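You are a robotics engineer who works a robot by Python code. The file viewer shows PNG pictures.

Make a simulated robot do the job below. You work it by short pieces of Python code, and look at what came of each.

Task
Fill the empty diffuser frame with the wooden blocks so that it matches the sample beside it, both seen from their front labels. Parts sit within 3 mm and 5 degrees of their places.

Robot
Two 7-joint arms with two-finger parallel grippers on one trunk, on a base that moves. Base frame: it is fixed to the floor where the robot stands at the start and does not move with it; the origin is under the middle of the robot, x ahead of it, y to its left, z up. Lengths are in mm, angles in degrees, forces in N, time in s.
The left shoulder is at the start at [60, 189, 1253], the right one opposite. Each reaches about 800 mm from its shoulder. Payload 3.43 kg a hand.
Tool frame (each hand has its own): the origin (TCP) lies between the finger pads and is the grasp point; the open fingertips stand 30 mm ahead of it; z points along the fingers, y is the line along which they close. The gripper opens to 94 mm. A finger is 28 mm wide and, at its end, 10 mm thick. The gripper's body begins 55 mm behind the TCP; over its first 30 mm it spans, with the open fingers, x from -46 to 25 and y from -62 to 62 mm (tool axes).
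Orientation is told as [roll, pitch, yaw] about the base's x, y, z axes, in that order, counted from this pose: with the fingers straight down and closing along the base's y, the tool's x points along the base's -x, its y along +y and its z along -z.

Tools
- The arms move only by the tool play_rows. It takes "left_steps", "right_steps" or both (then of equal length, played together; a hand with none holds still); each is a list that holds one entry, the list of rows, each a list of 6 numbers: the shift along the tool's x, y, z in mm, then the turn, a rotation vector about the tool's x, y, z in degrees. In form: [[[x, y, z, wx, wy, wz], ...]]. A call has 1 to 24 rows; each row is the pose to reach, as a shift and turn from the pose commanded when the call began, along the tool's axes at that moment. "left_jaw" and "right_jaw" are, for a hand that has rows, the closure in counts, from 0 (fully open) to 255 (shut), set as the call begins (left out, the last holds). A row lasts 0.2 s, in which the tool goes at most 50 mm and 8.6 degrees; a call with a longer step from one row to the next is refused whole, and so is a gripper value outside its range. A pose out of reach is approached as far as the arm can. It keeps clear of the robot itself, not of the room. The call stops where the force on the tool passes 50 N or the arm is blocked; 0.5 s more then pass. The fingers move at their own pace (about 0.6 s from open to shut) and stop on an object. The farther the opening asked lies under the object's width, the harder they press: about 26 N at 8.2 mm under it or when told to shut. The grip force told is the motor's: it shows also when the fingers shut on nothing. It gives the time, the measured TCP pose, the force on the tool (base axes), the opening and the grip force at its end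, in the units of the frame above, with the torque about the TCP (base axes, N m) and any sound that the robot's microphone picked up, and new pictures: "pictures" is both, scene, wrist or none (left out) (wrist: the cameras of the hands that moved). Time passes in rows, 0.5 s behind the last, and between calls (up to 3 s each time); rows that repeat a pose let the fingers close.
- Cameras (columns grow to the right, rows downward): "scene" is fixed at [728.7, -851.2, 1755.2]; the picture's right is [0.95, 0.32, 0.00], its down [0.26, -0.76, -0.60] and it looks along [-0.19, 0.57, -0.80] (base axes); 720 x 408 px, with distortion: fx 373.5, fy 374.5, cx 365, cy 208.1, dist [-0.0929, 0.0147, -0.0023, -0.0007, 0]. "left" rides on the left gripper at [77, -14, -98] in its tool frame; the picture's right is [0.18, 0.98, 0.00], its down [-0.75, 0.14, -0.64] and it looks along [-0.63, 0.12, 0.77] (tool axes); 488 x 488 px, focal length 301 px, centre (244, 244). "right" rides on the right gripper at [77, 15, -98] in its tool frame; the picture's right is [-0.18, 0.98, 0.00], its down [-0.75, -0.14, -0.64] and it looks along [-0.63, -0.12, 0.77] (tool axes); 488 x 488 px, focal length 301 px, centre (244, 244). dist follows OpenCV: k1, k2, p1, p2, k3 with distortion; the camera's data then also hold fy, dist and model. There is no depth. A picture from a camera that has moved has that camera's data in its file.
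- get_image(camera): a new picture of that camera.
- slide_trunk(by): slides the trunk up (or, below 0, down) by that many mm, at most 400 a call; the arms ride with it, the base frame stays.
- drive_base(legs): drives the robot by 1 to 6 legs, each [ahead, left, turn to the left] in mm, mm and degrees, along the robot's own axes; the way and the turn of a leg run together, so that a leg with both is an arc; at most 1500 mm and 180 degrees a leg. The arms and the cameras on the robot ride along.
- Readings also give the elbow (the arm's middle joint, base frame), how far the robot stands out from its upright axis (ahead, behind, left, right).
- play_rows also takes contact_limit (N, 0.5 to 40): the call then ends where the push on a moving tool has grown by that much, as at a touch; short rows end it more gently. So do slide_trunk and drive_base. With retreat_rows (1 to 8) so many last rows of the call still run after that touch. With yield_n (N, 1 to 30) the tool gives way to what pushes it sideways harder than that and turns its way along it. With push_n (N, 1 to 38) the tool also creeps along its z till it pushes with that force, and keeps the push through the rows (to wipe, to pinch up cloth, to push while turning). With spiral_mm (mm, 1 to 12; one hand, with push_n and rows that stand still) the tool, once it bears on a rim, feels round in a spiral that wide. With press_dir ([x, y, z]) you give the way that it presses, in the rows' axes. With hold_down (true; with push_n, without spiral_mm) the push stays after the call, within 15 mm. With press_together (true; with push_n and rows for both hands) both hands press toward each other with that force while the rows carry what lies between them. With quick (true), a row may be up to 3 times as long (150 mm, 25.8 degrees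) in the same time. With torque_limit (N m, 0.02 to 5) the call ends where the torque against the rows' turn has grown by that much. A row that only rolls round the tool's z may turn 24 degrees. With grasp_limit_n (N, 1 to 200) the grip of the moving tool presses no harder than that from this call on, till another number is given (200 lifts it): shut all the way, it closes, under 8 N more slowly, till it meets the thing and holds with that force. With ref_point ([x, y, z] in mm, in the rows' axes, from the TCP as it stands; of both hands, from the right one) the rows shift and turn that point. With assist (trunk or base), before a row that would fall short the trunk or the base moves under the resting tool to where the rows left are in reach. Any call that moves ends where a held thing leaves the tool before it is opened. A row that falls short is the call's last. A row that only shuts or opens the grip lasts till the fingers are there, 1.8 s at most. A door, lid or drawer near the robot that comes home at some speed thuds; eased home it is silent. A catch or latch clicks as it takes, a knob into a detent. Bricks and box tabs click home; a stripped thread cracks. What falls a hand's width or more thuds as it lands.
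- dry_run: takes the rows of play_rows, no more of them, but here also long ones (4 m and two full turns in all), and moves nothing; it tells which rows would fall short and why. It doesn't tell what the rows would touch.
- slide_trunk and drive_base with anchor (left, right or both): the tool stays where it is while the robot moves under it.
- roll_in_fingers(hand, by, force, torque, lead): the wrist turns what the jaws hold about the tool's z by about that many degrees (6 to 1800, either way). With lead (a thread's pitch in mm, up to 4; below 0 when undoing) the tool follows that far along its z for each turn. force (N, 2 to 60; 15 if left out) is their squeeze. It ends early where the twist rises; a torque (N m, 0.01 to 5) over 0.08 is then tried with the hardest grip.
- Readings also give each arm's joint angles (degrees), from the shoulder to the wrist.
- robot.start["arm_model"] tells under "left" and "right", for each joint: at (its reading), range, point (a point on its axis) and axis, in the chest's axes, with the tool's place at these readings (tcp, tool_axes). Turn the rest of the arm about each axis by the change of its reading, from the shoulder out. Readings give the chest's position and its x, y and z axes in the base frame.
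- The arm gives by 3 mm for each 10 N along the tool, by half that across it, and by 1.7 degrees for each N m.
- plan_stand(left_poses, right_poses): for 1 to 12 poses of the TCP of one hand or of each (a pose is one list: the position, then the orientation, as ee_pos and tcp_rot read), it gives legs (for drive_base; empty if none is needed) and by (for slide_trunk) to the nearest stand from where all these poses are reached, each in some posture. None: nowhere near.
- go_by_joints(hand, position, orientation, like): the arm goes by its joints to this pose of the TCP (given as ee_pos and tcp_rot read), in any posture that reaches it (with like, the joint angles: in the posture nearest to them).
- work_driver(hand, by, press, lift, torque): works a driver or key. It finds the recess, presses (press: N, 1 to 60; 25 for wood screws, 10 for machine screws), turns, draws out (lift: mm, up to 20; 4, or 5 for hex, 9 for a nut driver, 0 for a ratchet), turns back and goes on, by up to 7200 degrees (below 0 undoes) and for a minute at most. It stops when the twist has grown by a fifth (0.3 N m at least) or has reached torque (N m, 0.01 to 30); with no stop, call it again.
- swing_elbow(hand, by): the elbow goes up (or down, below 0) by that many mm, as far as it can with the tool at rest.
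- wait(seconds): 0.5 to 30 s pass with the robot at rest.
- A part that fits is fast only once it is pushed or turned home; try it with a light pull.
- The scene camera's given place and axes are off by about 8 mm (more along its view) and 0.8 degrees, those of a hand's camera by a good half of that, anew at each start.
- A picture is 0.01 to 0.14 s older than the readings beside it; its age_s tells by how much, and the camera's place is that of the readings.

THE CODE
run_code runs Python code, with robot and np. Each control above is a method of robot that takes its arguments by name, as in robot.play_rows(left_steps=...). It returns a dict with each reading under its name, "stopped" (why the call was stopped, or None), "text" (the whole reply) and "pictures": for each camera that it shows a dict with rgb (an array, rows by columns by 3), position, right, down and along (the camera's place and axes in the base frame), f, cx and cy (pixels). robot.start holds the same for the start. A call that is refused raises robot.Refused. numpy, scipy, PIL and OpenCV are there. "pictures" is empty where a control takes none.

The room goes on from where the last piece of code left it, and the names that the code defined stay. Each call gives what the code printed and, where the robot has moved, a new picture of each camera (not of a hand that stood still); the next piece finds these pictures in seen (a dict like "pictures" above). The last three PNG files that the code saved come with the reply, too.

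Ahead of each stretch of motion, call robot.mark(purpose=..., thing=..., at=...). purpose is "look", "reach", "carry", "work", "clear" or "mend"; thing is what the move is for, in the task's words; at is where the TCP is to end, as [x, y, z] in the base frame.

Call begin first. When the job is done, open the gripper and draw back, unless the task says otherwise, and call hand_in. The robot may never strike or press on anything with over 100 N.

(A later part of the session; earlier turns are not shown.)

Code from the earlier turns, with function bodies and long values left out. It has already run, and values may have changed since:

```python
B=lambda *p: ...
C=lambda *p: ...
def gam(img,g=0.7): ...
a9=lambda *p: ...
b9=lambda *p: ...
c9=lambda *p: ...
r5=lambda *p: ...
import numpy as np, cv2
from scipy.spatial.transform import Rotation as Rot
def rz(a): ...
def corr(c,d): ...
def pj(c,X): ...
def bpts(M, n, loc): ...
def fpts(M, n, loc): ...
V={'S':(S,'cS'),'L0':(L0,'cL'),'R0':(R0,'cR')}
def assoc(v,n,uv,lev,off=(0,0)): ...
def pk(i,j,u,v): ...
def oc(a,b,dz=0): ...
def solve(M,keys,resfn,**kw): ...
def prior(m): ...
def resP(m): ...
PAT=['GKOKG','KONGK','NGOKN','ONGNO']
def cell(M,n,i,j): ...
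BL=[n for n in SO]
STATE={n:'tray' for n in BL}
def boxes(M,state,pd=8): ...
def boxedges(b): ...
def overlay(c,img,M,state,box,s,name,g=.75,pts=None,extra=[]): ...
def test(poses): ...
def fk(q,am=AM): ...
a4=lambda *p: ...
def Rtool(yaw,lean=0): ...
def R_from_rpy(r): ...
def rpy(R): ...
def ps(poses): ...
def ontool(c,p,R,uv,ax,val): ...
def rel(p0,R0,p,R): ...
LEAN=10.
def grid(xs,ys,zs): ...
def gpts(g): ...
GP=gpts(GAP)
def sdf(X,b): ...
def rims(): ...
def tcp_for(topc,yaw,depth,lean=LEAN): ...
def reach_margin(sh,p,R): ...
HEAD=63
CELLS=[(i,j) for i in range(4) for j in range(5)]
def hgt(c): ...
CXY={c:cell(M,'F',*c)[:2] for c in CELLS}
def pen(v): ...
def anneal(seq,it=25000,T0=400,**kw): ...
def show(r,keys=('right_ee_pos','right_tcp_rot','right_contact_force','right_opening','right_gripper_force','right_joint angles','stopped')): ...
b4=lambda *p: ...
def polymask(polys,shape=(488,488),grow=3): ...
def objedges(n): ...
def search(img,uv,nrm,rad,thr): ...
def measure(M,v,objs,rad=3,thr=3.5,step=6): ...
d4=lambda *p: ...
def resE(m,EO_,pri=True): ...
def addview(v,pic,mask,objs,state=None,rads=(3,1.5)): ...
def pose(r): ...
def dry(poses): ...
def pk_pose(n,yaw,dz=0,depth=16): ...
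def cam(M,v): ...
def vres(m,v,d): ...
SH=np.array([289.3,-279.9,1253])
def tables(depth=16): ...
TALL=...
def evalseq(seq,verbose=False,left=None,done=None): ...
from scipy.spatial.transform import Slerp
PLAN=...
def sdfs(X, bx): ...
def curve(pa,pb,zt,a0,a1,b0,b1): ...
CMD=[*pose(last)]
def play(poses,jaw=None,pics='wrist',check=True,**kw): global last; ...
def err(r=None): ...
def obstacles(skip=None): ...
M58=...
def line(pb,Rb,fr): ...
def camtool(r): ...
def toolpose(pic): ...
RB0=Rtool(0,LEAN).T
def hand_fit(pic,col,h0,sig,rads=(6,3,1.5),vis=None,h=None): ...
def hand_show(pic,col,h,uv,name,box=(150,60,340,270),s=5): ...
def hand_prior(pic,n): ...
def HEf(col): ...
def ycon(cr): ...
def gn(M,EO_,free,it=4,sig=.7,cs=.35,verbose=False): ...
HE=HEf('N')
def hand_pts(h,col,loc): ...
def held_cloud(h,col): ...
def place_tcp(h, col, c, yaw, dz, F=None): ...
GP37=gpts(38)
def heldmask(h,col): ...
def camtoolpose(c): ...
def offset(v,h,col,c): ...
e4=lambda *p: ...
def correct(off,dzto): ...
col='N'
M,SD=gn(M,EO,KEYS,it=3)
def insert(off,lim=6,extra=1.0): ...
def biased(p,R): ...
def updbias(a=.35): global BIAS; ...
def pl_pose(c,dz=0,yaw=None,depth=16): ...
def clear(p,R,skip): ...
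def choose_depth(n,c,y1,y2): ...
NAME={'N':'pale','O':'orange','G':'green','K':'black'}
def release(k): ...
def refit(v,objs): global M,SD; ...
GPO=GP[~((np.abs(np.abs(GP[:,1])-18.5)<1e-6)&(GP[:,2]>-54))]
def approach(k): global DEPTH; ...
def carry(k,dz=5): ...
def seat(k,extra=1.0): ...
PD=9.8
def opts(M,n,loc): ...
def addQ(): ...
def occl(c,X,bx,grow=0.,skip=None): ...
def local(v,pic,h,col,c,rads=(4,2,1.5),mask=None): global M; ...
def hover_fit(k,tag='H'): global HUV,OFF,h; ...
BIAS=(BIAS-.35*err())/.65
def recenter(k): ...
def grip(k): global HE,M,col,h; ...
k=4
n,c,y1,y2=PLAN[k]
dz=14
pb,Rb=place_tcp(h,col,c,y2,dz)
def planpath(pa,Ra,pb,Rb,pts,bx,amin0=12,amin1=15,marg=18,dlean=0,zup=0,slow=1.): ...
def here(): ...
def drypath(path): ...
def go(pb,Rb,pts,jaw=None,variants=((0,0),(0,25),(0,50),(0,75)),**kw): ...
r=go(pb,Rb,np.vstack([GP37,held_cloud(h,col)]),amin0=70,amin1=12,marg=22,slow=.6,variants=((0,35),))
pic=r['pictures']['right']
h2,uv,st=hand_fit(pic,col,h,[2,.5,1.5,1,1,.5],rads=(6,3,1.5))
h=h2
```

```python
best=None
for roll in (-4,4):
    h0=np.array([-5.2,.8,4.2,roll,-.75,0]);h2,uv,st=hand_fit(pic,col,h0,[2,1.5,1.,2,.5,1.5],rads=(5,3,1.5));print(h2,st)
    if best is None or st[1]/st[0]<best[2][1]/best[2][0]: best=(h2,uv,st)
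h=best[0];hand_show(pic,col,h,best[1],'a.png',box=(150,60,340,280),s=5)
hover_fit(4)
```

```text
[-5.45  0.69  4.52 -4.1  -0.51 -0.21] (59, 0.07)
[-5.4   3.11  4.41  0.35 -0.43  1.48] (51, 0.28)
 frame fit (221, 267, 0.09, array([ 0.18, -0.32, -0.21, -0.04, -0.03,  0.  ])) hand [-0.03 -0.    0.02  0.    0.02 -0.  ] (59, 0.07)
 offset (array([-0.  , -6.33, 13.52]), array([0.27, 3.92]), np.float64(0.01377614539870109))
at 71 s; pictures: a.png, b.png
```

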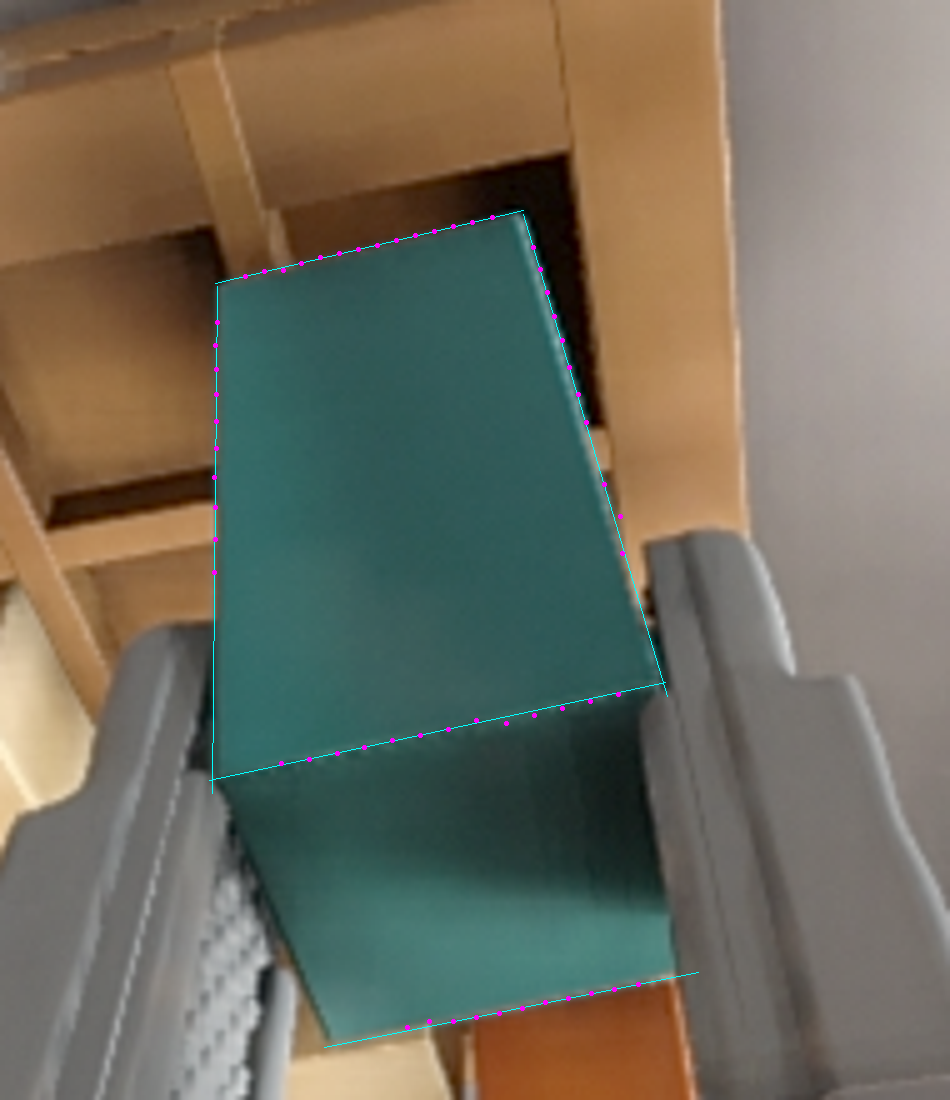

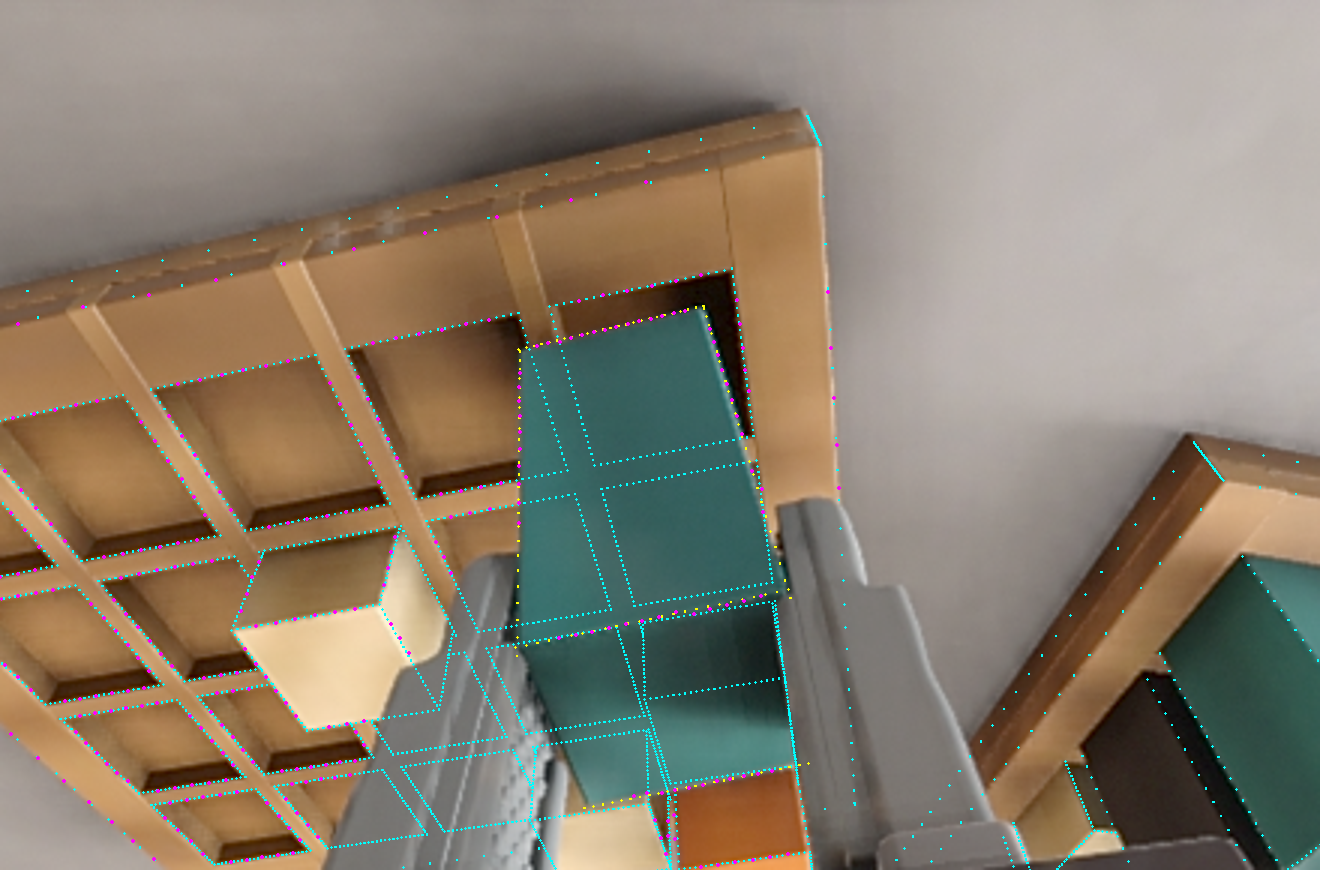

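```python
pb,Rb=correct(OFF,4)
sl=Slerp([0,1],Rot.from_matrix([CMD[1],Rb]));r=play([(CMD[0]+(pb-CMD[0])*f,sl(f).as_matrix()) for f in (.3,.7,1)]);show(r)
hover_fit(4,'J')
```

```text
{'ee_pos': [592.9, 49.0, 983.2], 'tcp_rot': [4.0, -9.5, 25.1], 'contact_force': [0.6, 0.2, 0.0], 'opening': 39.4, 'gripper_force': 25.5, 'joint angles': [17.7, 49.6, 1.4, 106.2, 1.1, 11.8, 18.8], 'stopped': None}
 frame fit (197, 246, 0.1, array([ 0.39, -0.28,  0.68, -0.09, -0.11,  0.06])) hand [-0.08 -0.1   0.32  0.02 -0.02  0.03] (59, 0.32)
 offset (array([ 0.5 , -0.16,  3.41]), array([-0.05, -0.02]), np.float64(-0.3736177286360771))
at 72 s; pictures: scene, right, b.png
```

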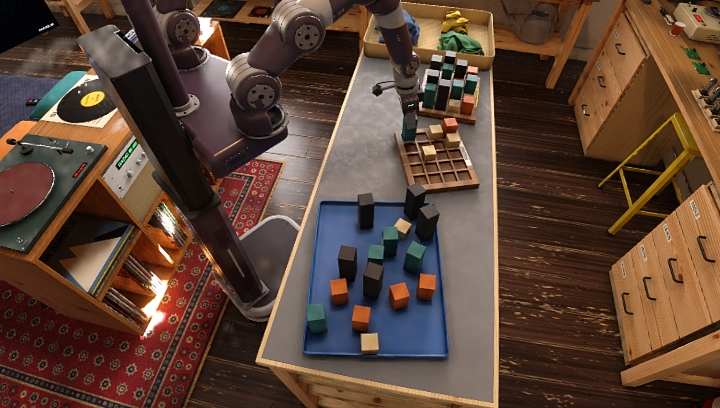

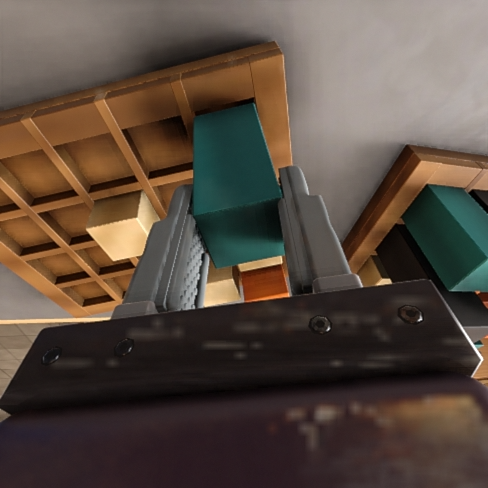

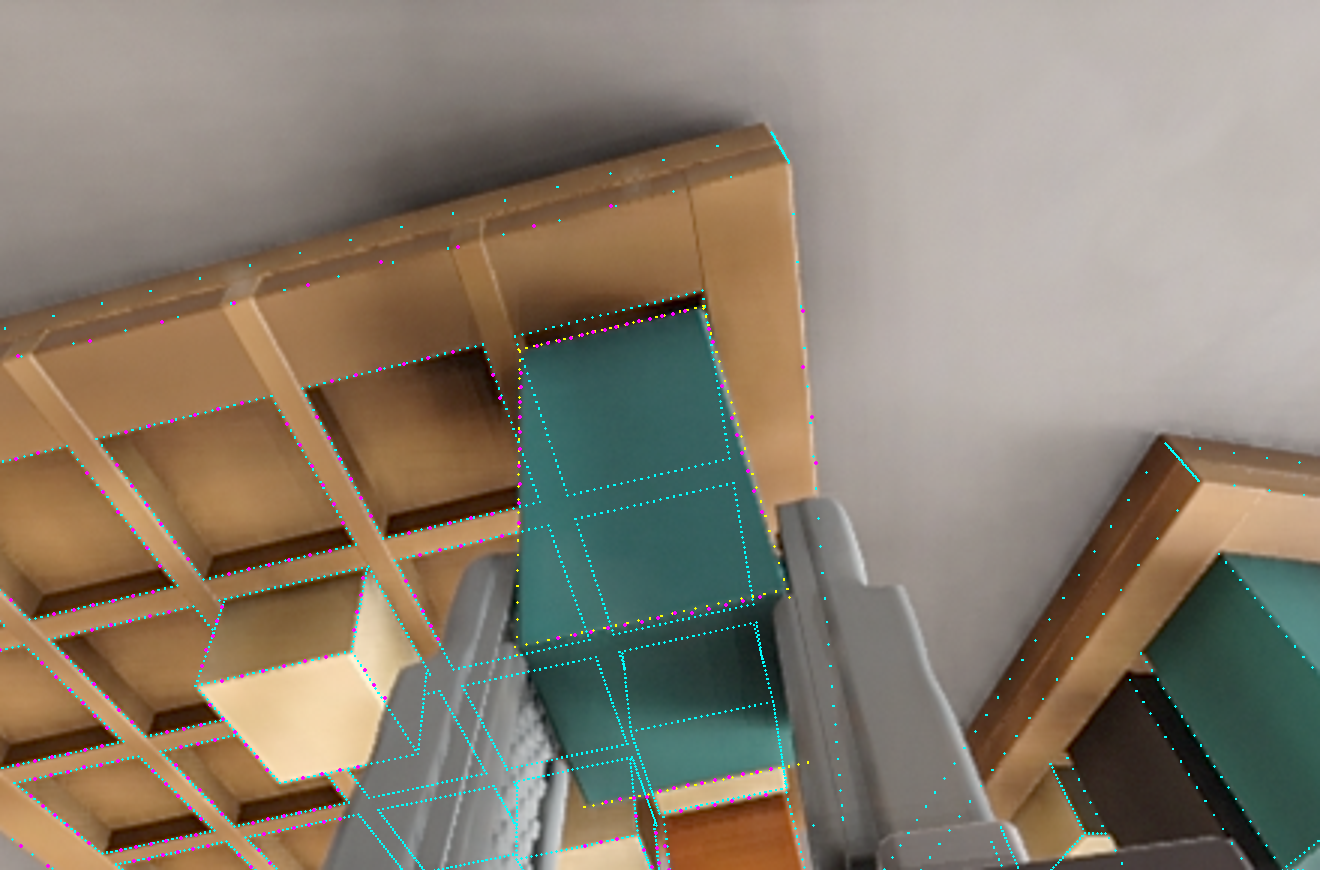

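```python
seat(4);release(4)
def setlean(l):
    global LEAN,RB0
    LEAN=float(l);RB0=Rtool(0,LEAN).T;tcp_for.__defaults__=(LEAN,)
def tables2(depth=16):
    tb={b[0]:b for b in boxes(M,STATE)};PK={};PLC={};left=[n for n in BL if STATE[n]=='tray']
    fb={c:('c',cell(M,'F',*c)[:2],M['F'][2],M['w'][0]/2,M['w'][0]/2,0,M['fd'][2]-PD+hgt(PAT[c[0]][c[1]])) for c in CELLS}
    for l in (0,7):
        setlean(l)
        for n in left:
            PK[n,l]=[]
            for k in range(-2,3):
                y=M[n][2]+90*k
                if not -100<y<100: continue
                p,R=pk_pose(n,y,0,depth);X=GP@R.T+p
                rm,dr=reach_margin(SH,p,R);rm2,_=reach_margin(SH,p+[0,0,100],R)
                if min(rm,rm2)<8 or HEAD-dr>125 or abs(y-dr)>110: continue
                if l and np.linalg.norm(p[:2]-SH[:2])<430: continue
                cl={m:sdf(X,tb[m]) for m in left if m!=n};cl={m:v for m,v in cl.items() if v<15}
                PK[n,l].append((y,cl,min(sdf(X,b) for b in rims()),min(rm,rm2),dr))
        for c in CELLS:
            PLC[c,l]=[]
            for y in (M['F'][2],M['F'][2]-90,M['F'][2]+90):
                p,R=pl_pose(c,0,y,depth);X=GP@R.T+p
                rm,dr=reach_margin(SH,p,R);rm2,_=reach_margin(SH,p+[0,0,90],R)
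                if min(rm,rm2)<8: continue
                cl={m:sdf(X,fb[m]) for m in CELLS if m!=c};cl={m:v for m,v in cl.items() if v<15}
                PLC[c,l].append((y,cl,min(rm,rm2)))
    setlean(10);return PK,PLC
PK,PLC=tables2()
print({c:[[round(o[2]) for o in PLC[c,l]] for l in (0,7)] for c in CELLS})
DD={(n,c):float(np.linalg.norm(M[n][:2]-CXY[c])) for n in BL for c in CELLS}
def evalseq(seq,verbose=False,left=None,done=None,last=None,ly=26):
    left=set(left);done=set(done);tot=0;out=[]
    for n,c in seq:
        left.discard(n);best=None
        for l in (0,7):
          for y,cl,r,rm,dr in PK[n,l]:
            v=min([r]+[x for m,x in cl.items() if m in left])
            for y2,cl2,rm2 in PLC[c,l]:
                v2=min([15]+[x for m,x in cl2.items() if m in done])
                k=pen(v)+pen(v2)+1.0*(abs(y-y2)+abs(y-ly))+(100 if abs(y2-26)>10 else 0)+l*8
                if best is None or k<best[0]: best=(k,y,y2,l,v,v2)
        if best is None: return 1e9
        d1=DD[n,c];d0=DD[n,last]
        tot+=best[0]+(d1*d1+d0*d0)/1500+100*sum(m in done for m in TALL[c]);ly=best[2];last=c;done.add(c);out.append((n,c,best[1],best[2],best[3]))
        if verbose: print(n,c,np.round(best[1:],0),round(d0),round(d1))
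    return out if verbose else tot
kw=dict(left=[n for n in BL if STATE[n]=='tray'],done=[s for s in STATE.values() if isinstance(s,tuple)],last=(0,4))
res=[anneal([p[:2] for p in PLAN[5:]],it=25000,T0=1000,**kw) for _ in range(5)];print([round(r[0]) for r in res])
for rr in sorted(res)[:2][::-1]: SEQ=evalseq(rr[1],True,**kw);print()
```

```text
seated None [0.7, -0.6, 2.5] (180, 228, 0.1, array([ 0.08, -0.49,  0.09, -0.09, -0.04,  0.04])) (array([ 0.18,  0.76, -9.97]), array([ 0.05, -0.02]), np.float64(0.1285623467018695))
 released 58.2 [-0.2, -0.1, 0.0] 73.8
{(0, 0): [[81, 81, 81], [130, 79, 72]], (0, 1): [[65, 65, 65], [113, 56, 63]], (0, 2): [[92, 92, 92], [140, 80, 96]], (0, 3): [[54, 54, 54], [102, 36, 65]], (0, 4): [[58, 58, 58], [105, 33, 71]], (1, 0): [[31, 31, 31], [79, 28, 21]], (1, 1): [[57, 57, 57], [106, 48, 55]], (1, 2): [[64, 64, 64], [111, 53, 68]], (1, 3): [[33, 33, 33], [81, 15, 43]], (1, 4): [[9, 9, 9], [56, 21]], (2, 0): [[26, 26, 26], [73, 23, 21]], (2, 1): [[], [53]], (2, 2): [[13, 13, 13], [60, 16]], (2, 3): [[], [30]], (2, 4): [[], [48, 14]], (3, 0): [[], [21]], (3, 1): [[], [29]], (3, 2): [[], [8]], (3, 3): [[], [17]], (3, 4): [[], []]}
[1000000000, 1000000000, 1000000000, 1000000000, 1000000000]
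O1 (0, 2) [-61.  26.   0.  13.  15.] 583 504
K5 (0, 3) [-2. 26.  0.  8.  8.] 458 501
N4 (3, 1) [-69.  26.   7.   9.  15.] 640 622
O2 (2, 2) [34. 26.  0. 87. 15.] 490 507
G2 (1, 3) [21. 26.  0.  6. 12.] 379 395
G4 (3, 2) [-12.  26.   7.  68.  15.] 427 422
K3 (2, 3) [47. 26.  7. 15. 15.] 316 338
N2 (2, 0) [76. 26.  0.  6. 13.] 352 243
O3 (3, 0) [ 9. 26.  7. 39.  7.] 381 402
O5 (1, 1) [10. 26.  0. 45.  9.] 548 529
G5 (0, 0) [27. 26.  0. 57. 15.] 582 517

O1 (0, 2) [-61.  26.   0.  13.  15.] 583 504
K5 (0, 3) [-2. 26.  0.  8.  8.] 458 501
N4 (3, 1) [-69.  26.   7.   9.  15.] 640 622
O2 (2, 2) [34. 26.  0. 87. 15.] 490 507
G2 (1, 3) [21. 26.  0.  6. 12.] 379 395
G4 (3, 2) [-12.  26.   7.  68.  15.] 427 422
K3 (2, 3) [47. 26.  7. 15. 15.] 316 338
N2 (2, 0) [76. 26.  0.  6. 13.] 352 243
O3 (3, 0) [ 9. 26.  7. 39.  7.] 381 402
O5 (1, 1) [10. 26.  0. 45.  9.] 548 529
G5 (0, 0) [27. 26.  0. 57. 15.] 582 517
at 74 s; pictures: scene, right, c.png
```

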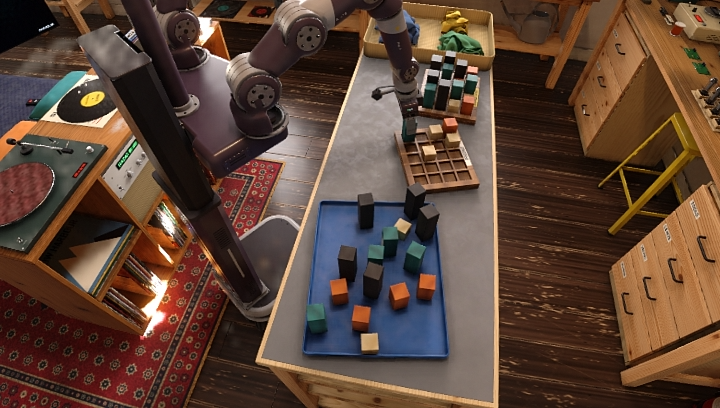

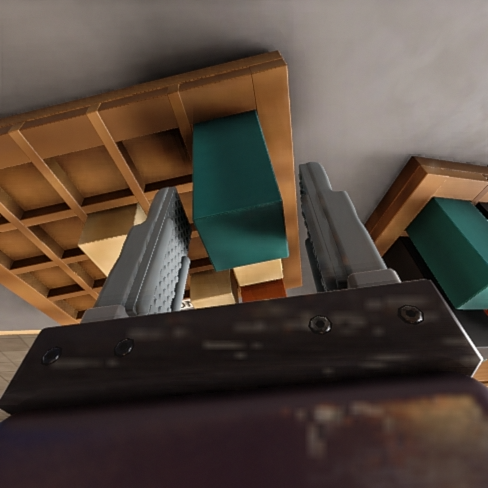

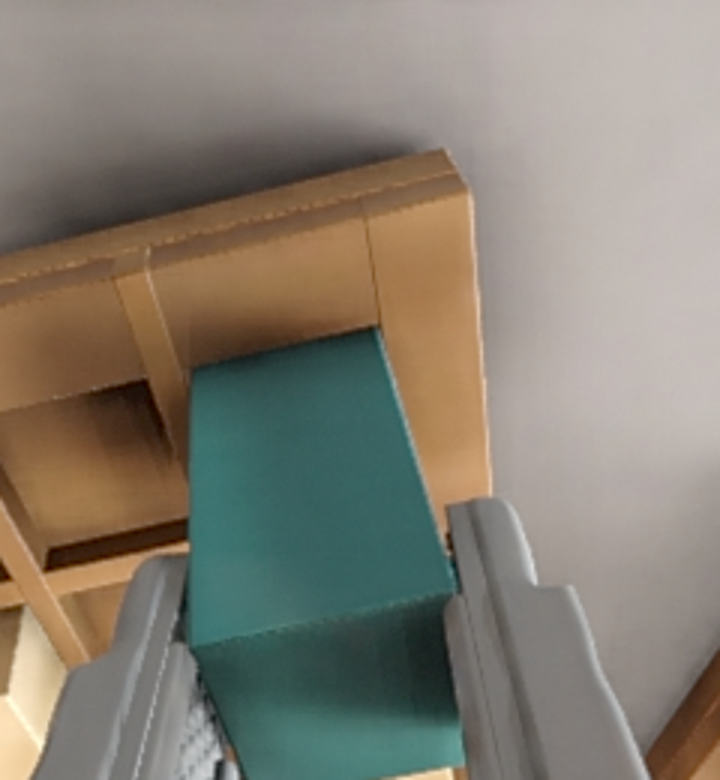

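```python
LEANS=(0,5,9)
def tables2(depth=16):
    tb={b[0]:b for b in boxes(M,STATE)};PK={};PLC={};left=[n for n in BL if STATE[n]=='tray']
    fb={c:('c',cell(M,'F',*c)[:2],M['F'][2],M['w'][0]/2,M['w'][0]/2,0,M['fd'][2]-PD+hgt(PAT[c[0]][c[1]])) for c in CELLS}
    for l in LEANS:
        setlean(l)
        for n in left:
            PK[n,l]=[]
            for k in range(-2,3):
                y=M[n][2]+90*k
                if not -100<y<100: continue
                p,R=pk_pose(n,y,0,depth);X=GP@R.T+p
                rm,dr=reach_margin(SH,p,R);rm2,_=reach_margin(SH,p+[0,0,100],R)
                if min(rm,rm2)<8 or HEAD-dr>125 or abs(y-dr)>110: continue
                if np.linalg.norm(p[:2]-SH[:2])<{0:0,5:350,9:405}[l]: continue
                cl={m:sdf(X,tb[m]) for m in left if m!=n};cl={m:v for m,v in cl.items() if v<15}
                PK[n,l].append((y,cl,min(sdf(X,b) for b in rims()),min(rm,rm2),dr))
        for c in CELLS:
            PLC[c,l]=[]
            for y in (M['F'][2],M['F'][2]-90):
                p,R=pl_pose(c,0,y,depth);X=GP@R.T+p
                rm,dr=reach_margin(SH,p,R);rm2,_=reach_margin(SH,p+[0,0,100],R)
                if min(rm,rm2)<12: continue
                cl={m:sdf(X,fb[m]) for m in CELLS if m!=c};cl={m:v for m,v in cl.items() if v<15}
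                PLC[c,l].append((y,cl,min(rm,rm2)))
    setlean(10);return PK,PLC
PK,PLC=tables2()
def evalseq(seq,verbose=False,left=None,done=None,last=None,ly=26):
    left=set(left);done=set(done);tot=0;out=[]
    for n,c in seq:
        left.discard(n);best=None
        for l in LEANS:
          for y,cl,r,rm,dr in PK[n,l]:
            v=min([r]+[x for m,x in cl.items() if m in left])
            for y2,cl2,rm2 in PLC[c,l]:
                v2=min([15]+[x for m,x in cl2.items() if m in done])
                k=pen(v)+pen(v2)+1.0*(abs(y-y2)+abs(y-ly))+(100 if abs(y2-26)>10 else 0)+l*8
                if best is None or k<best[0]: best=(k,y,y2,l,v,v2)
        if best is None: best=(2e4,0,26,-1,0,0)
        d1=DD[n,c];d0=DD[n,last]
        tot+=best[0]+(d1*d1+d0*d0)/1500+100*sum(m in done for m in TALL[c]);ly=best[2];last=c;done.add(c);out.append((n,c,best[1],best[2],best[3]))
        if verbose: print(n,c,np.round(best[1:],0),round(d0),round(d1))
    return out if verbose else tot
res=[anneal([p[:2] for p in PLAN[5:]],it=20000,T0=1000,**kw) for _ in range(5)];print([round(r[0]) for r in res])
for rr in sorted(res)[:2][::-1]: SEQ=evalseq(rr[1],True,**kw);print()
```

```text
[5836, 5890, 5836, 5836, 5836]
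O5 (0, 2) [10. 26.  0.  9. 15.] 632 548
N4 (3, 1) [21. 26.  9.  5. 15.] 597 622
O2 (2, 2) [34. 26.  5.  7. 15.] 490 507
G5 (1, 3) [27. 26.  0. 57. 13.] 646 654
G4 (3, 2) [-12.  26.   9.  68.  15.] 427 422
K3 (2, 3) [47. 26.  9. 15. 15.] 316 338
K2 (1, 4) [50. 26.  5. 80.  7.] 276 301
N2 (2, 0) [76. 26.  0. 14. 13.] 374 243
O3 (3, 0) [ 9. 26.  9. 40.  7.] 381 402
K4 (0, 3) [  7.  26.   0. 105.   8.] 470 477
O1 (1, 1) [29. 26.  0. 56.  9.] 543 495
G3 (2, 1) [-78.  26.   5. 128.   8.] 381 410
G2 (0, 0) [ 21.  26.   0. 124.  15.] 343 252
K5 (1, 0) [ -2.  26.   0. 142.  15.] 377 402
K1 (0, 1) [29. 26.  0. 84.  8.] 256 245

O5 (0, 2) [10. 26.  0.  9. 15.] 632 548
N4 (3, 1) [21. 26.  9.  5. 15.] 597 622
O2 (2, 2) [34. 26.  5.  7. 15.] 490 507
G5 (1, 3) [27. 26.  0. 57. 13.] 646 654
G4 (3, 2) [-12.  26.   9.  68.  15.] 427 422
K3 (2, 3) [47. 26.  9. 15. 15.] 316 338
K2 (1, 4) [50. 26.  5. 80.  7.] 276 301
N2 (2, 0) [76. 26.  0. 14. 13.] 374 243
O3 (3, 0) [ 9. 26.  9. 40.  7.] 381 402
K4 (0, 3) [  7.  26.   0. 105.   8.] 470 477
O1 (1, 1) [29. 26.  0. 56.  9.] 543 495
G3 (2, 1) [-78.  26.   5. 128.   8.] 381 410
G2 (0, 0) [ 21.  26.   0. 124.  15.] 343 252
K5 (1, 0) [ -2.  26.   0. 142.  15.] 377 402
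K1 (0, 1) [29. 26.  0. 84.  8.] 256 245
at 74 s; pictures: none, as the robot has not moved
```

```python
for l in LEANS: PK['N4',l]=[o for o in PK['N4',l] if o[0]<0]
res=[anneal([p[:2] for p in PLAN[5:]],it=20000,T0=1000,**kw) for _ in range(6)];print([round(r[0]) for r in res])
for rr in sorted(res)[:1]: SEQ=evalseq(rr[1],True,**kw);print()
```

```text
[6031, 6003, 6147, 6003, 6014, 6003]
K5 (1, 4) [-2. 26.  5.  7. 15.] 543 561
O1 (0, 2) [-61.  26.   0.  41.  15.] 606 504
N4 (3, 1) [-69.  26.   9.  10.  15.] 597 622
O2 (2, 2) [34. 26.  5. 87. 15.] 490 507
G2 (1, 3) [-69. -64.   0. 105.  12.] 379 395
G4 (3, 2) [-12.  26.   9.  68.  15.] 427 422
K3 (2, 3) [47. 26.  9. 15. 12.] 316 338
K2 (0, 3) [50. 26.  0. 81.  8.] 276 246
N2 (2, 0) [-14.  26.   0.  55.  13.] 316 243
O3 (3, 0) [ 9. 26.  9. 40.  7.] 381 402
O5 (1, 1) [10. 26.  0. 45.  9.] 548 529
G5 (0, 0) [27. 26.  0. 57. 15.] 582 517
G3 (2, 1) [ 12.  26.   5. 150.   8.] 317 410
K1 (0, 1) [29. 26.  0. 84.  8.] 318 245
K4 (1, 0) [  7.  26.   0. 105.  13.] 402 399
at 74 s; pictures: none, as the robot has not moved
```

```python
s=[('G5',(1,3)),('K5',(1,4)),('O1',(0,2)),('N4',(3,1)),('O2',(2,2)),('G4',(3,2)),('K3',(2,3)),('K2',(0,3)),('N2',(2,0)),('O3',(3,0)),('O5',(1,1)),('G3',(2,1)),('G2',(0,0)),('K1',(0,1)),('K4',(1,0))]
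print(evalseq(s,**kw));SEQ=evalseq(s,True,**kw)
PLAN=PLAN[:5]+[tuple(x[:4]) for x in SEQ];LN=[10]*5+[x[4] for x in SEQ]
_approach=approach
def approach(k):
    global DEPTH
    setlean(LN[k]);n,c,y1,y2=PLAN[k];DEPTH,a,b=choose_depth(n,c,y1,y2);print(k,n,c,'lean',LEAN,'depth',DEPTH,np.round(a[0],1),a[1],np.round(b[0],1),b[1])
    pb,Rb=pk_pose(n,y1,0,DEPTH);robot.mark(purpose='reach',thing=NAME[n[0]]+' wooden block',at=pb.round().tolist())
    r=go(pb,Rb,GPO,amin0=18,amin1=25)
    v='A%d'%k;objs=[m for m in BL if STATE[m]=='tray'];addview(v,r['pictures']['right'],M58,objs,rads=(4,));refit(v,objs)
    pb,Rb=pk_pose(n,y1,0,DEPTH);p,R=camtoolpose(cam(M,v));d=(pb-p)@R;a=Rot.from_matrix(R.T@Rb).as_rotvec(degrees=True);print(' grasp offset',d,a)
    return abs(d[1])<1.2 and np.abs(d).max()<3 and np.abs(a).max()<3
print(approach(5))
overlay(cam(M,'A5'),V['A5'][0]['rgb'],M,STATE,(0,0,488,340),2,'a.png')
```

```text
14137.144678788209
G5 (1, 3) [27. 26.  0. 57. 13.] 668 654
K5 (1, 4) [-2. 26.  5.  7.  7.] 520 561
O1 (0, 2) [-61.  26.   0.  41.  12.] 606 504
N4 (3, 1) [-69.  26.   9.  10.  15.] 597 622
O2 (2, 2) [34. 26.  5. 87.  9.] 490 507
G4 (3, 2) [-12.  26.   9.  68.  15.] 401 422
K3 (2, 3) [47. 26.  9. 15. 12.] 316 338
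K2 (0, 3) [50. 26.  0. 81.  8.] 276 246
N2 (2, 0) [76. 26.  0. 14. 13.] 316 243
O3 (3, 0) [ 9. 26.  9. 40.  7.] 381 402
O5 (1, 1) [10. 26.  0. 45.  9.] 548 529
G3 (2, 1) [12. 26.  5.  1.  8.] 381 410
G2 (0, 0) [ 21.  26.   0. 124.  15.] 343 252
K1 (0, 1) [29. 26.  0. 84.  8.] 216 245
K4 (1, 0) [  7.  26.   0. 105.  13.] 402 399
5 G5 (1, 3) lean 0.0 depth 24 27.0 O1 13.2 G1
{'n': 22, 'L': 747, 'par': [1030.08, 18.0, 25.0, 0.12, 0.25], 'ca': 8.1, 'cb': 10.2}
 arrive [-1.41  0.89 -0.94] [-0.1, 0.1, 0.5] 58.2 [116.2, 48.8, 16.4, 86.8, 1.8, 27.8, -81.9] 78.8
 fit A5 92 0.14 [-0.34  0.45  0.11  0.07  0.07 -0.01]
 grasp offset [-0.62 -0.58 -1.58] [0.21 0.16 1.75]
True
at 79 s; pictures: scene, right, a.png
```

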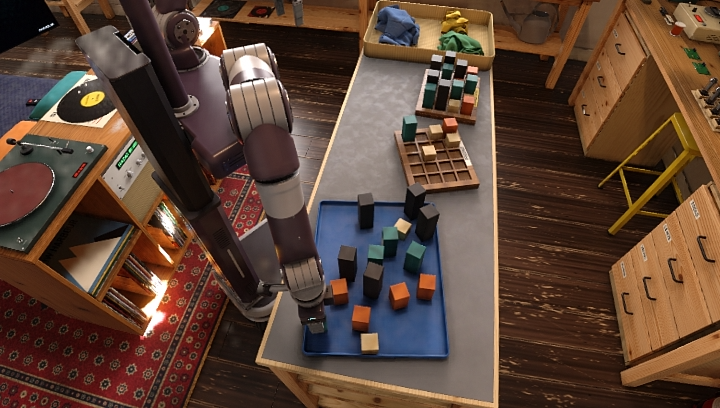

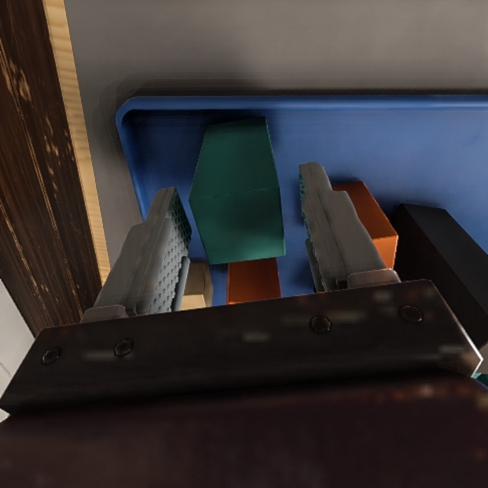

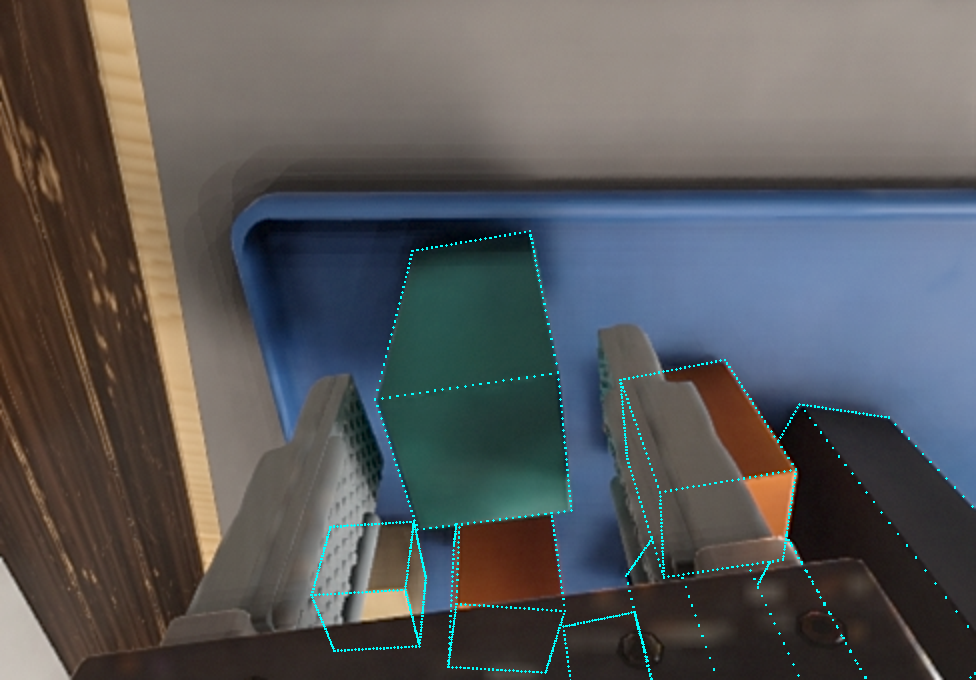

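```python
def grip(k):
    global h,col,HE,M
    n,c,y1,y2=PLAN[k];col=n[0];HE=HEf(col)
    r=play([tuple(CMD)],jaw=255);pic=r['pictures']['right'];STATE[n]='hand'
    def pri(p,R):
        t=(np.r_[M[n][:2],M['z0'][0]+hgt(col)]-p)@R;up=RB0.T@(R.T@[0,0,1.]);return np.r_[t[0],-.2,t[2],0,np.degrees(up[0]),0]
    ha=pri(*camtoolpose(cam(M,'A%d'%k)));hb=pri(*toolpose(pic))
    h0=ha if np.abs(ha-hb)[:3].max()<1.8 and abs(ha[4]-hb[4])<.4 else hb
    bx=obstacles();cw=corr(pic,M['cR']);pw,Rw=toolpose(pic);fits=[]
    for roll in (0,-1.5,1.5):
        hs=h0.copy();hs[3]=roll
        fits.append(hand_fit(pic,col,h0,[1.5,.5,.7,1.,.25,.5],rads=(4,2,1.5),vis=lambda X:~occl(cw,X@Rw.T+pw,bx,2),h=hs))
    h,uv,st=min(fits,key=lambda f:(f[2][1]+.1)/f[2][0]**2)
    print(' grip',r['right_opening'],r['right_gripper_force'],r['right_contact_force'],h0,h,st);hand_show(pic,col,h,uv,'a.png',box=(150,20,340,280),s=3)
    assert 35<r['right_opening']<39 and st[0]>25 and st[1]<.4
grip(5);carry(5)
```

```text
grip 37.2 26.5 [-1.5, 1.6, 2.8] [-0.6  -0.2   4.42  0.    0.17  0.  ] [-1.4  -0.72  4.8  -0.35  0.07  0.16] (48, 0.15)
{'n': 23, 'L': 795, 'par': [1100.19, 15.0, 12.0, 0.25, 0.5], 'ca': 1.1, 'cb': 5.0}
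 arrive [-0.23  0.18 -0.89] [-1.1, 0.2, -1.3] 37.2 [24.6, 50.3, 14.3, 77.1, -0.1, 37.3, 12.6] 84.7
 frame fit (222, 298, 0.14, array([-0.36, -0.57,  0.79, -0.12,  0.  ,  0.03])) hand [-0.03  0.09  0.15  0.03  0.25  0.07] (65, 0.24)
 offset (array([-0.29, -0.16,  3.84]), array([0.29, 0.06]), np.float64(0.17368006096130983))
at 85 s; pictures: scene, right, a.png, b.png
```

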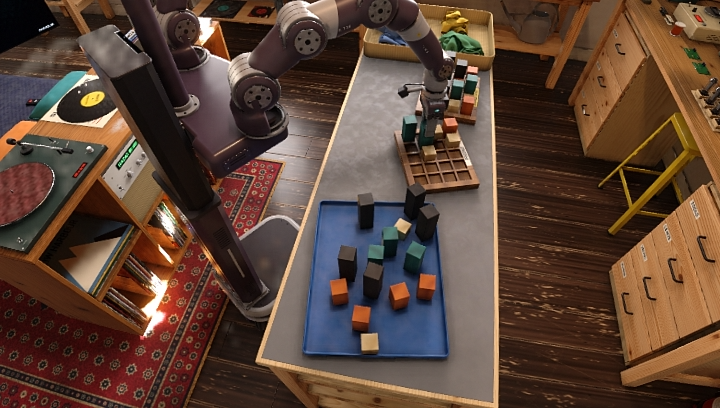

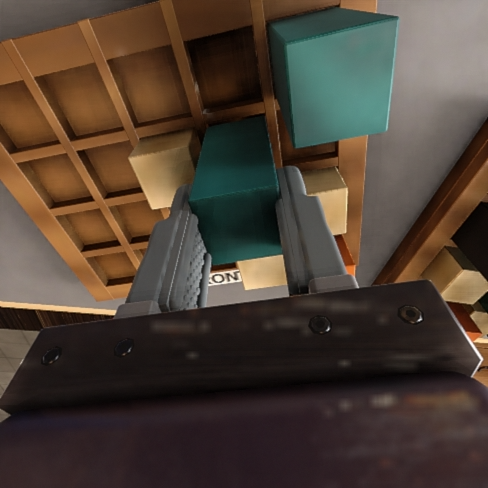

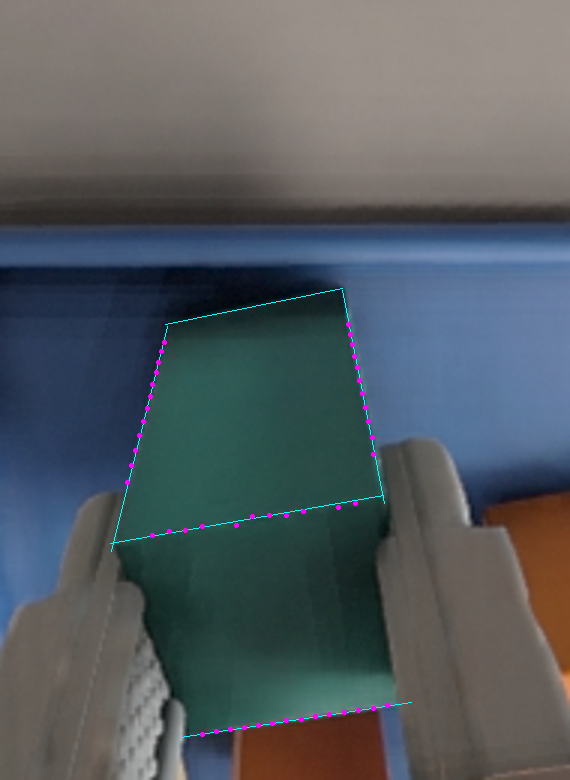

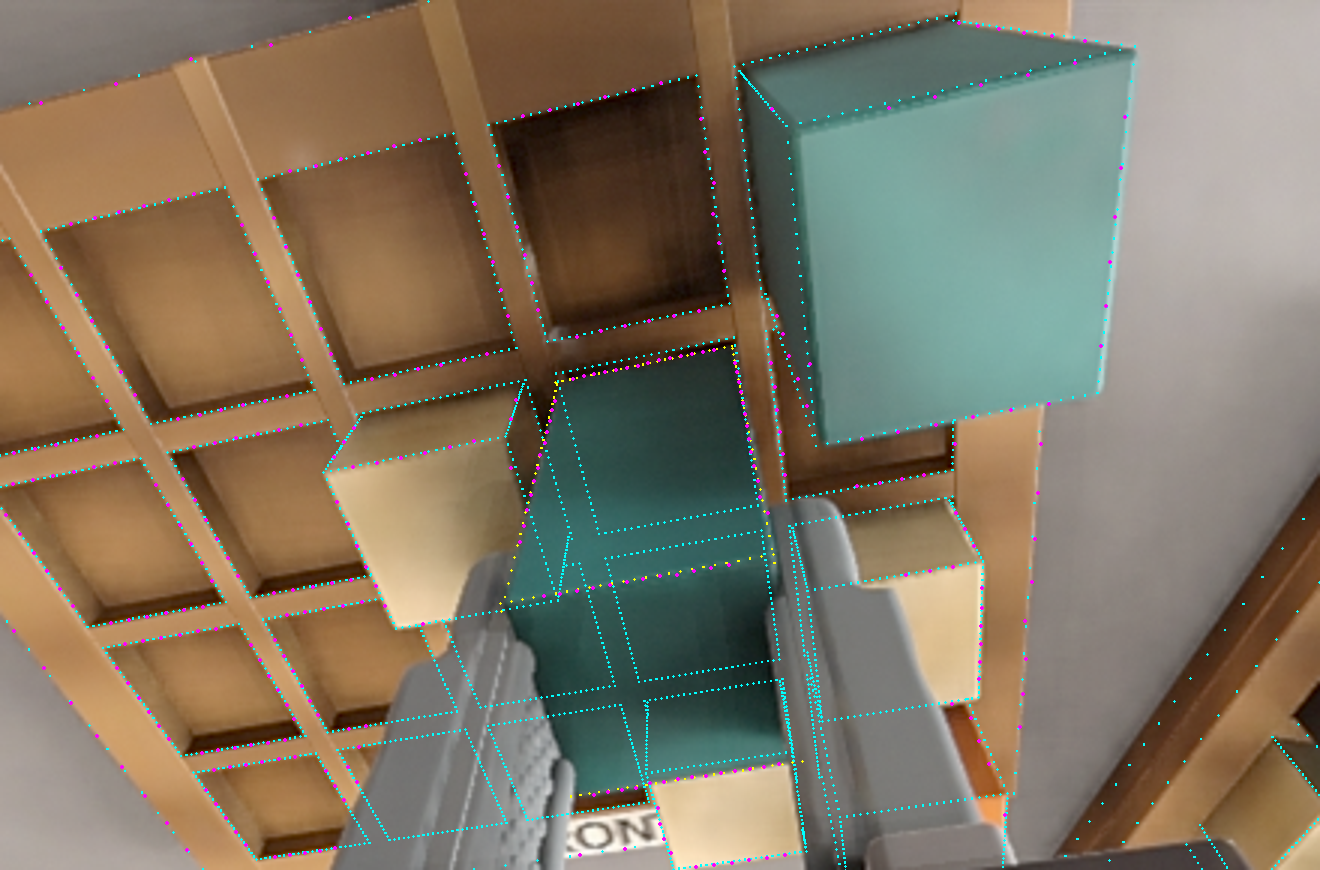

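```python
seat(5);release(5);ok=approach(6);print(ok)
overlay(cam(M,'A6'),V['A6'][0]['rgb'],M,STATE,(0,0,488,340),2,'a.png')
```

```text
seated None [-0.1, -1.5, -0.6] (213, 293, 0.14, array([-0.38, -0.11,  0.01, -0.13,  0.07, -0.01])) (array([  0.48,  -0.16, -10.06]), array([-0.21,  0.17]), np.float64(-0.2767625934212248))
 released 58.3 [-0.1, 1.1, 0.6] 86.6
6 K5 (1, 4) lean 5.0 depth 15 7.9 G3 7.8 G5
{'n': 18, 'L': 595, 'par': [1043.94, 18.0, 25.0, 0.25, 0.5], 'ca': 9.1, 'cb': 7.9}
 arrive [ 1.81  0.16 -0.14] [-0.6, 0.1, -0.1] 58.3 [96.4, 37.4, 24.1, 91.7, 8.6, 22.3, -39.4] 90.5
 fit A6 254 0.22 [-0.56  0.56 -0.94  0.07  0.02  0.09]
 grasp offset [ 1.   -0.61 -0.88] [0.05 0.19 0.86]
True
at 91 s; pictures: scene, right, c.png, a.png
```

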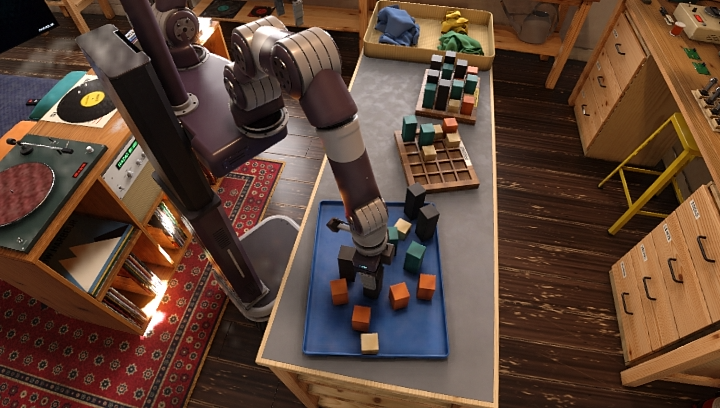

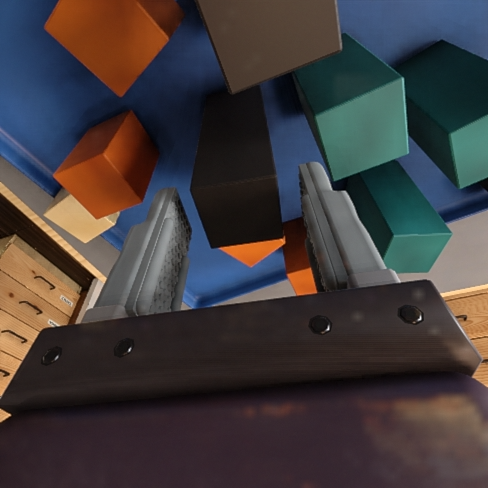

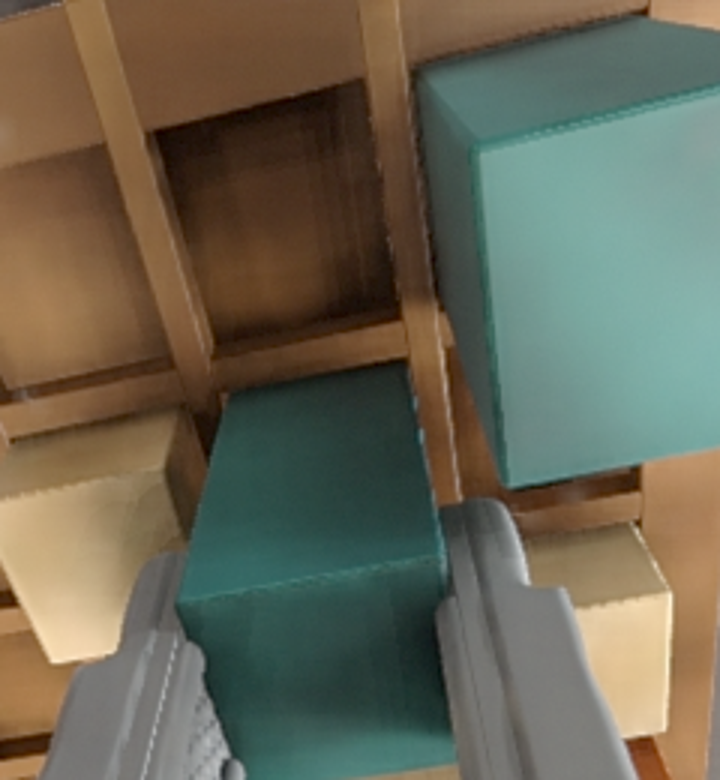

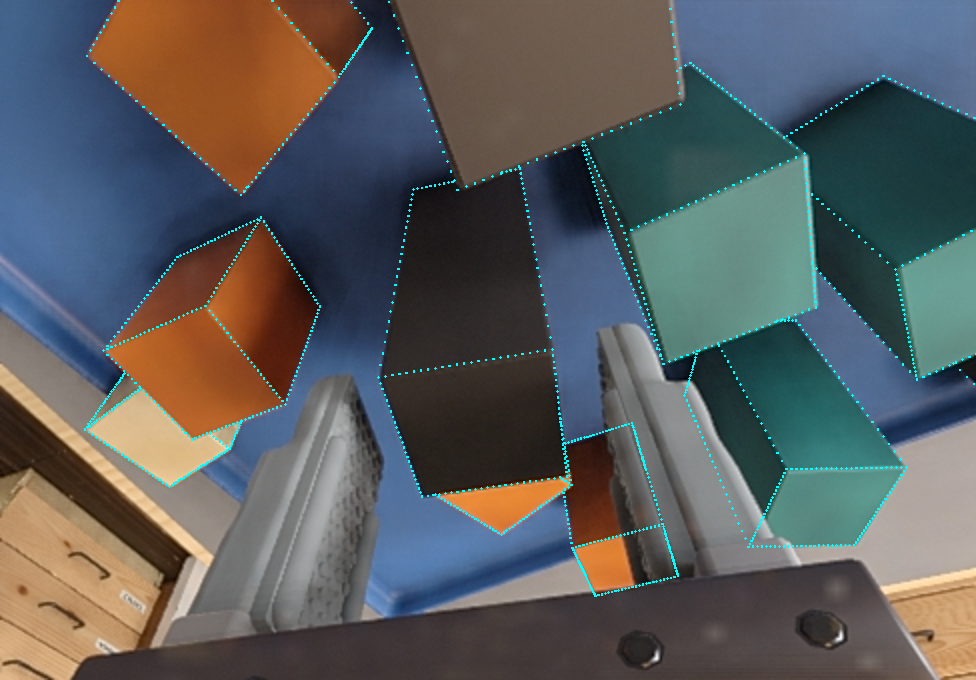

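```python
grip(6);carry(6)
```

```text
grip 37.2 26.2 [-0.4, -0.4, 0.3] [ 0.39 -0.2  14.12  0.    0.19  0.  ] [ 0.17 -0.36 14.27  0.17  0.08 -0.07] (58, 0.19)
{'n': 22, 'L': 753, 'par': [1126.17, 92.6, 74.63, 0.4, 0.25], 'ca': 13.4, 'cb': 5.0}
 arrive [-0.81 -1.27 -0.95] [0.1, -0.4, -0.9] 37.2 [18.6, 44.2, 18.0, 77.3, -3.4, 34.9, 21.2] 96.5
 frame fit (207, 277, 0.12, array([ 0.42, -0.05, -0.07,  0.  , -0.06, -0.06])) hand [-0.12 -0.31 -0.05 -0.06  0.06  0.01] (37, 0.16)
 offset (array([-0.38, -0.48,  4.13]), array([-0.12, -0.24]), np.float64(-0.08467592464865703))
at 97 s; pictures: scene, right, a.png, b.png
```

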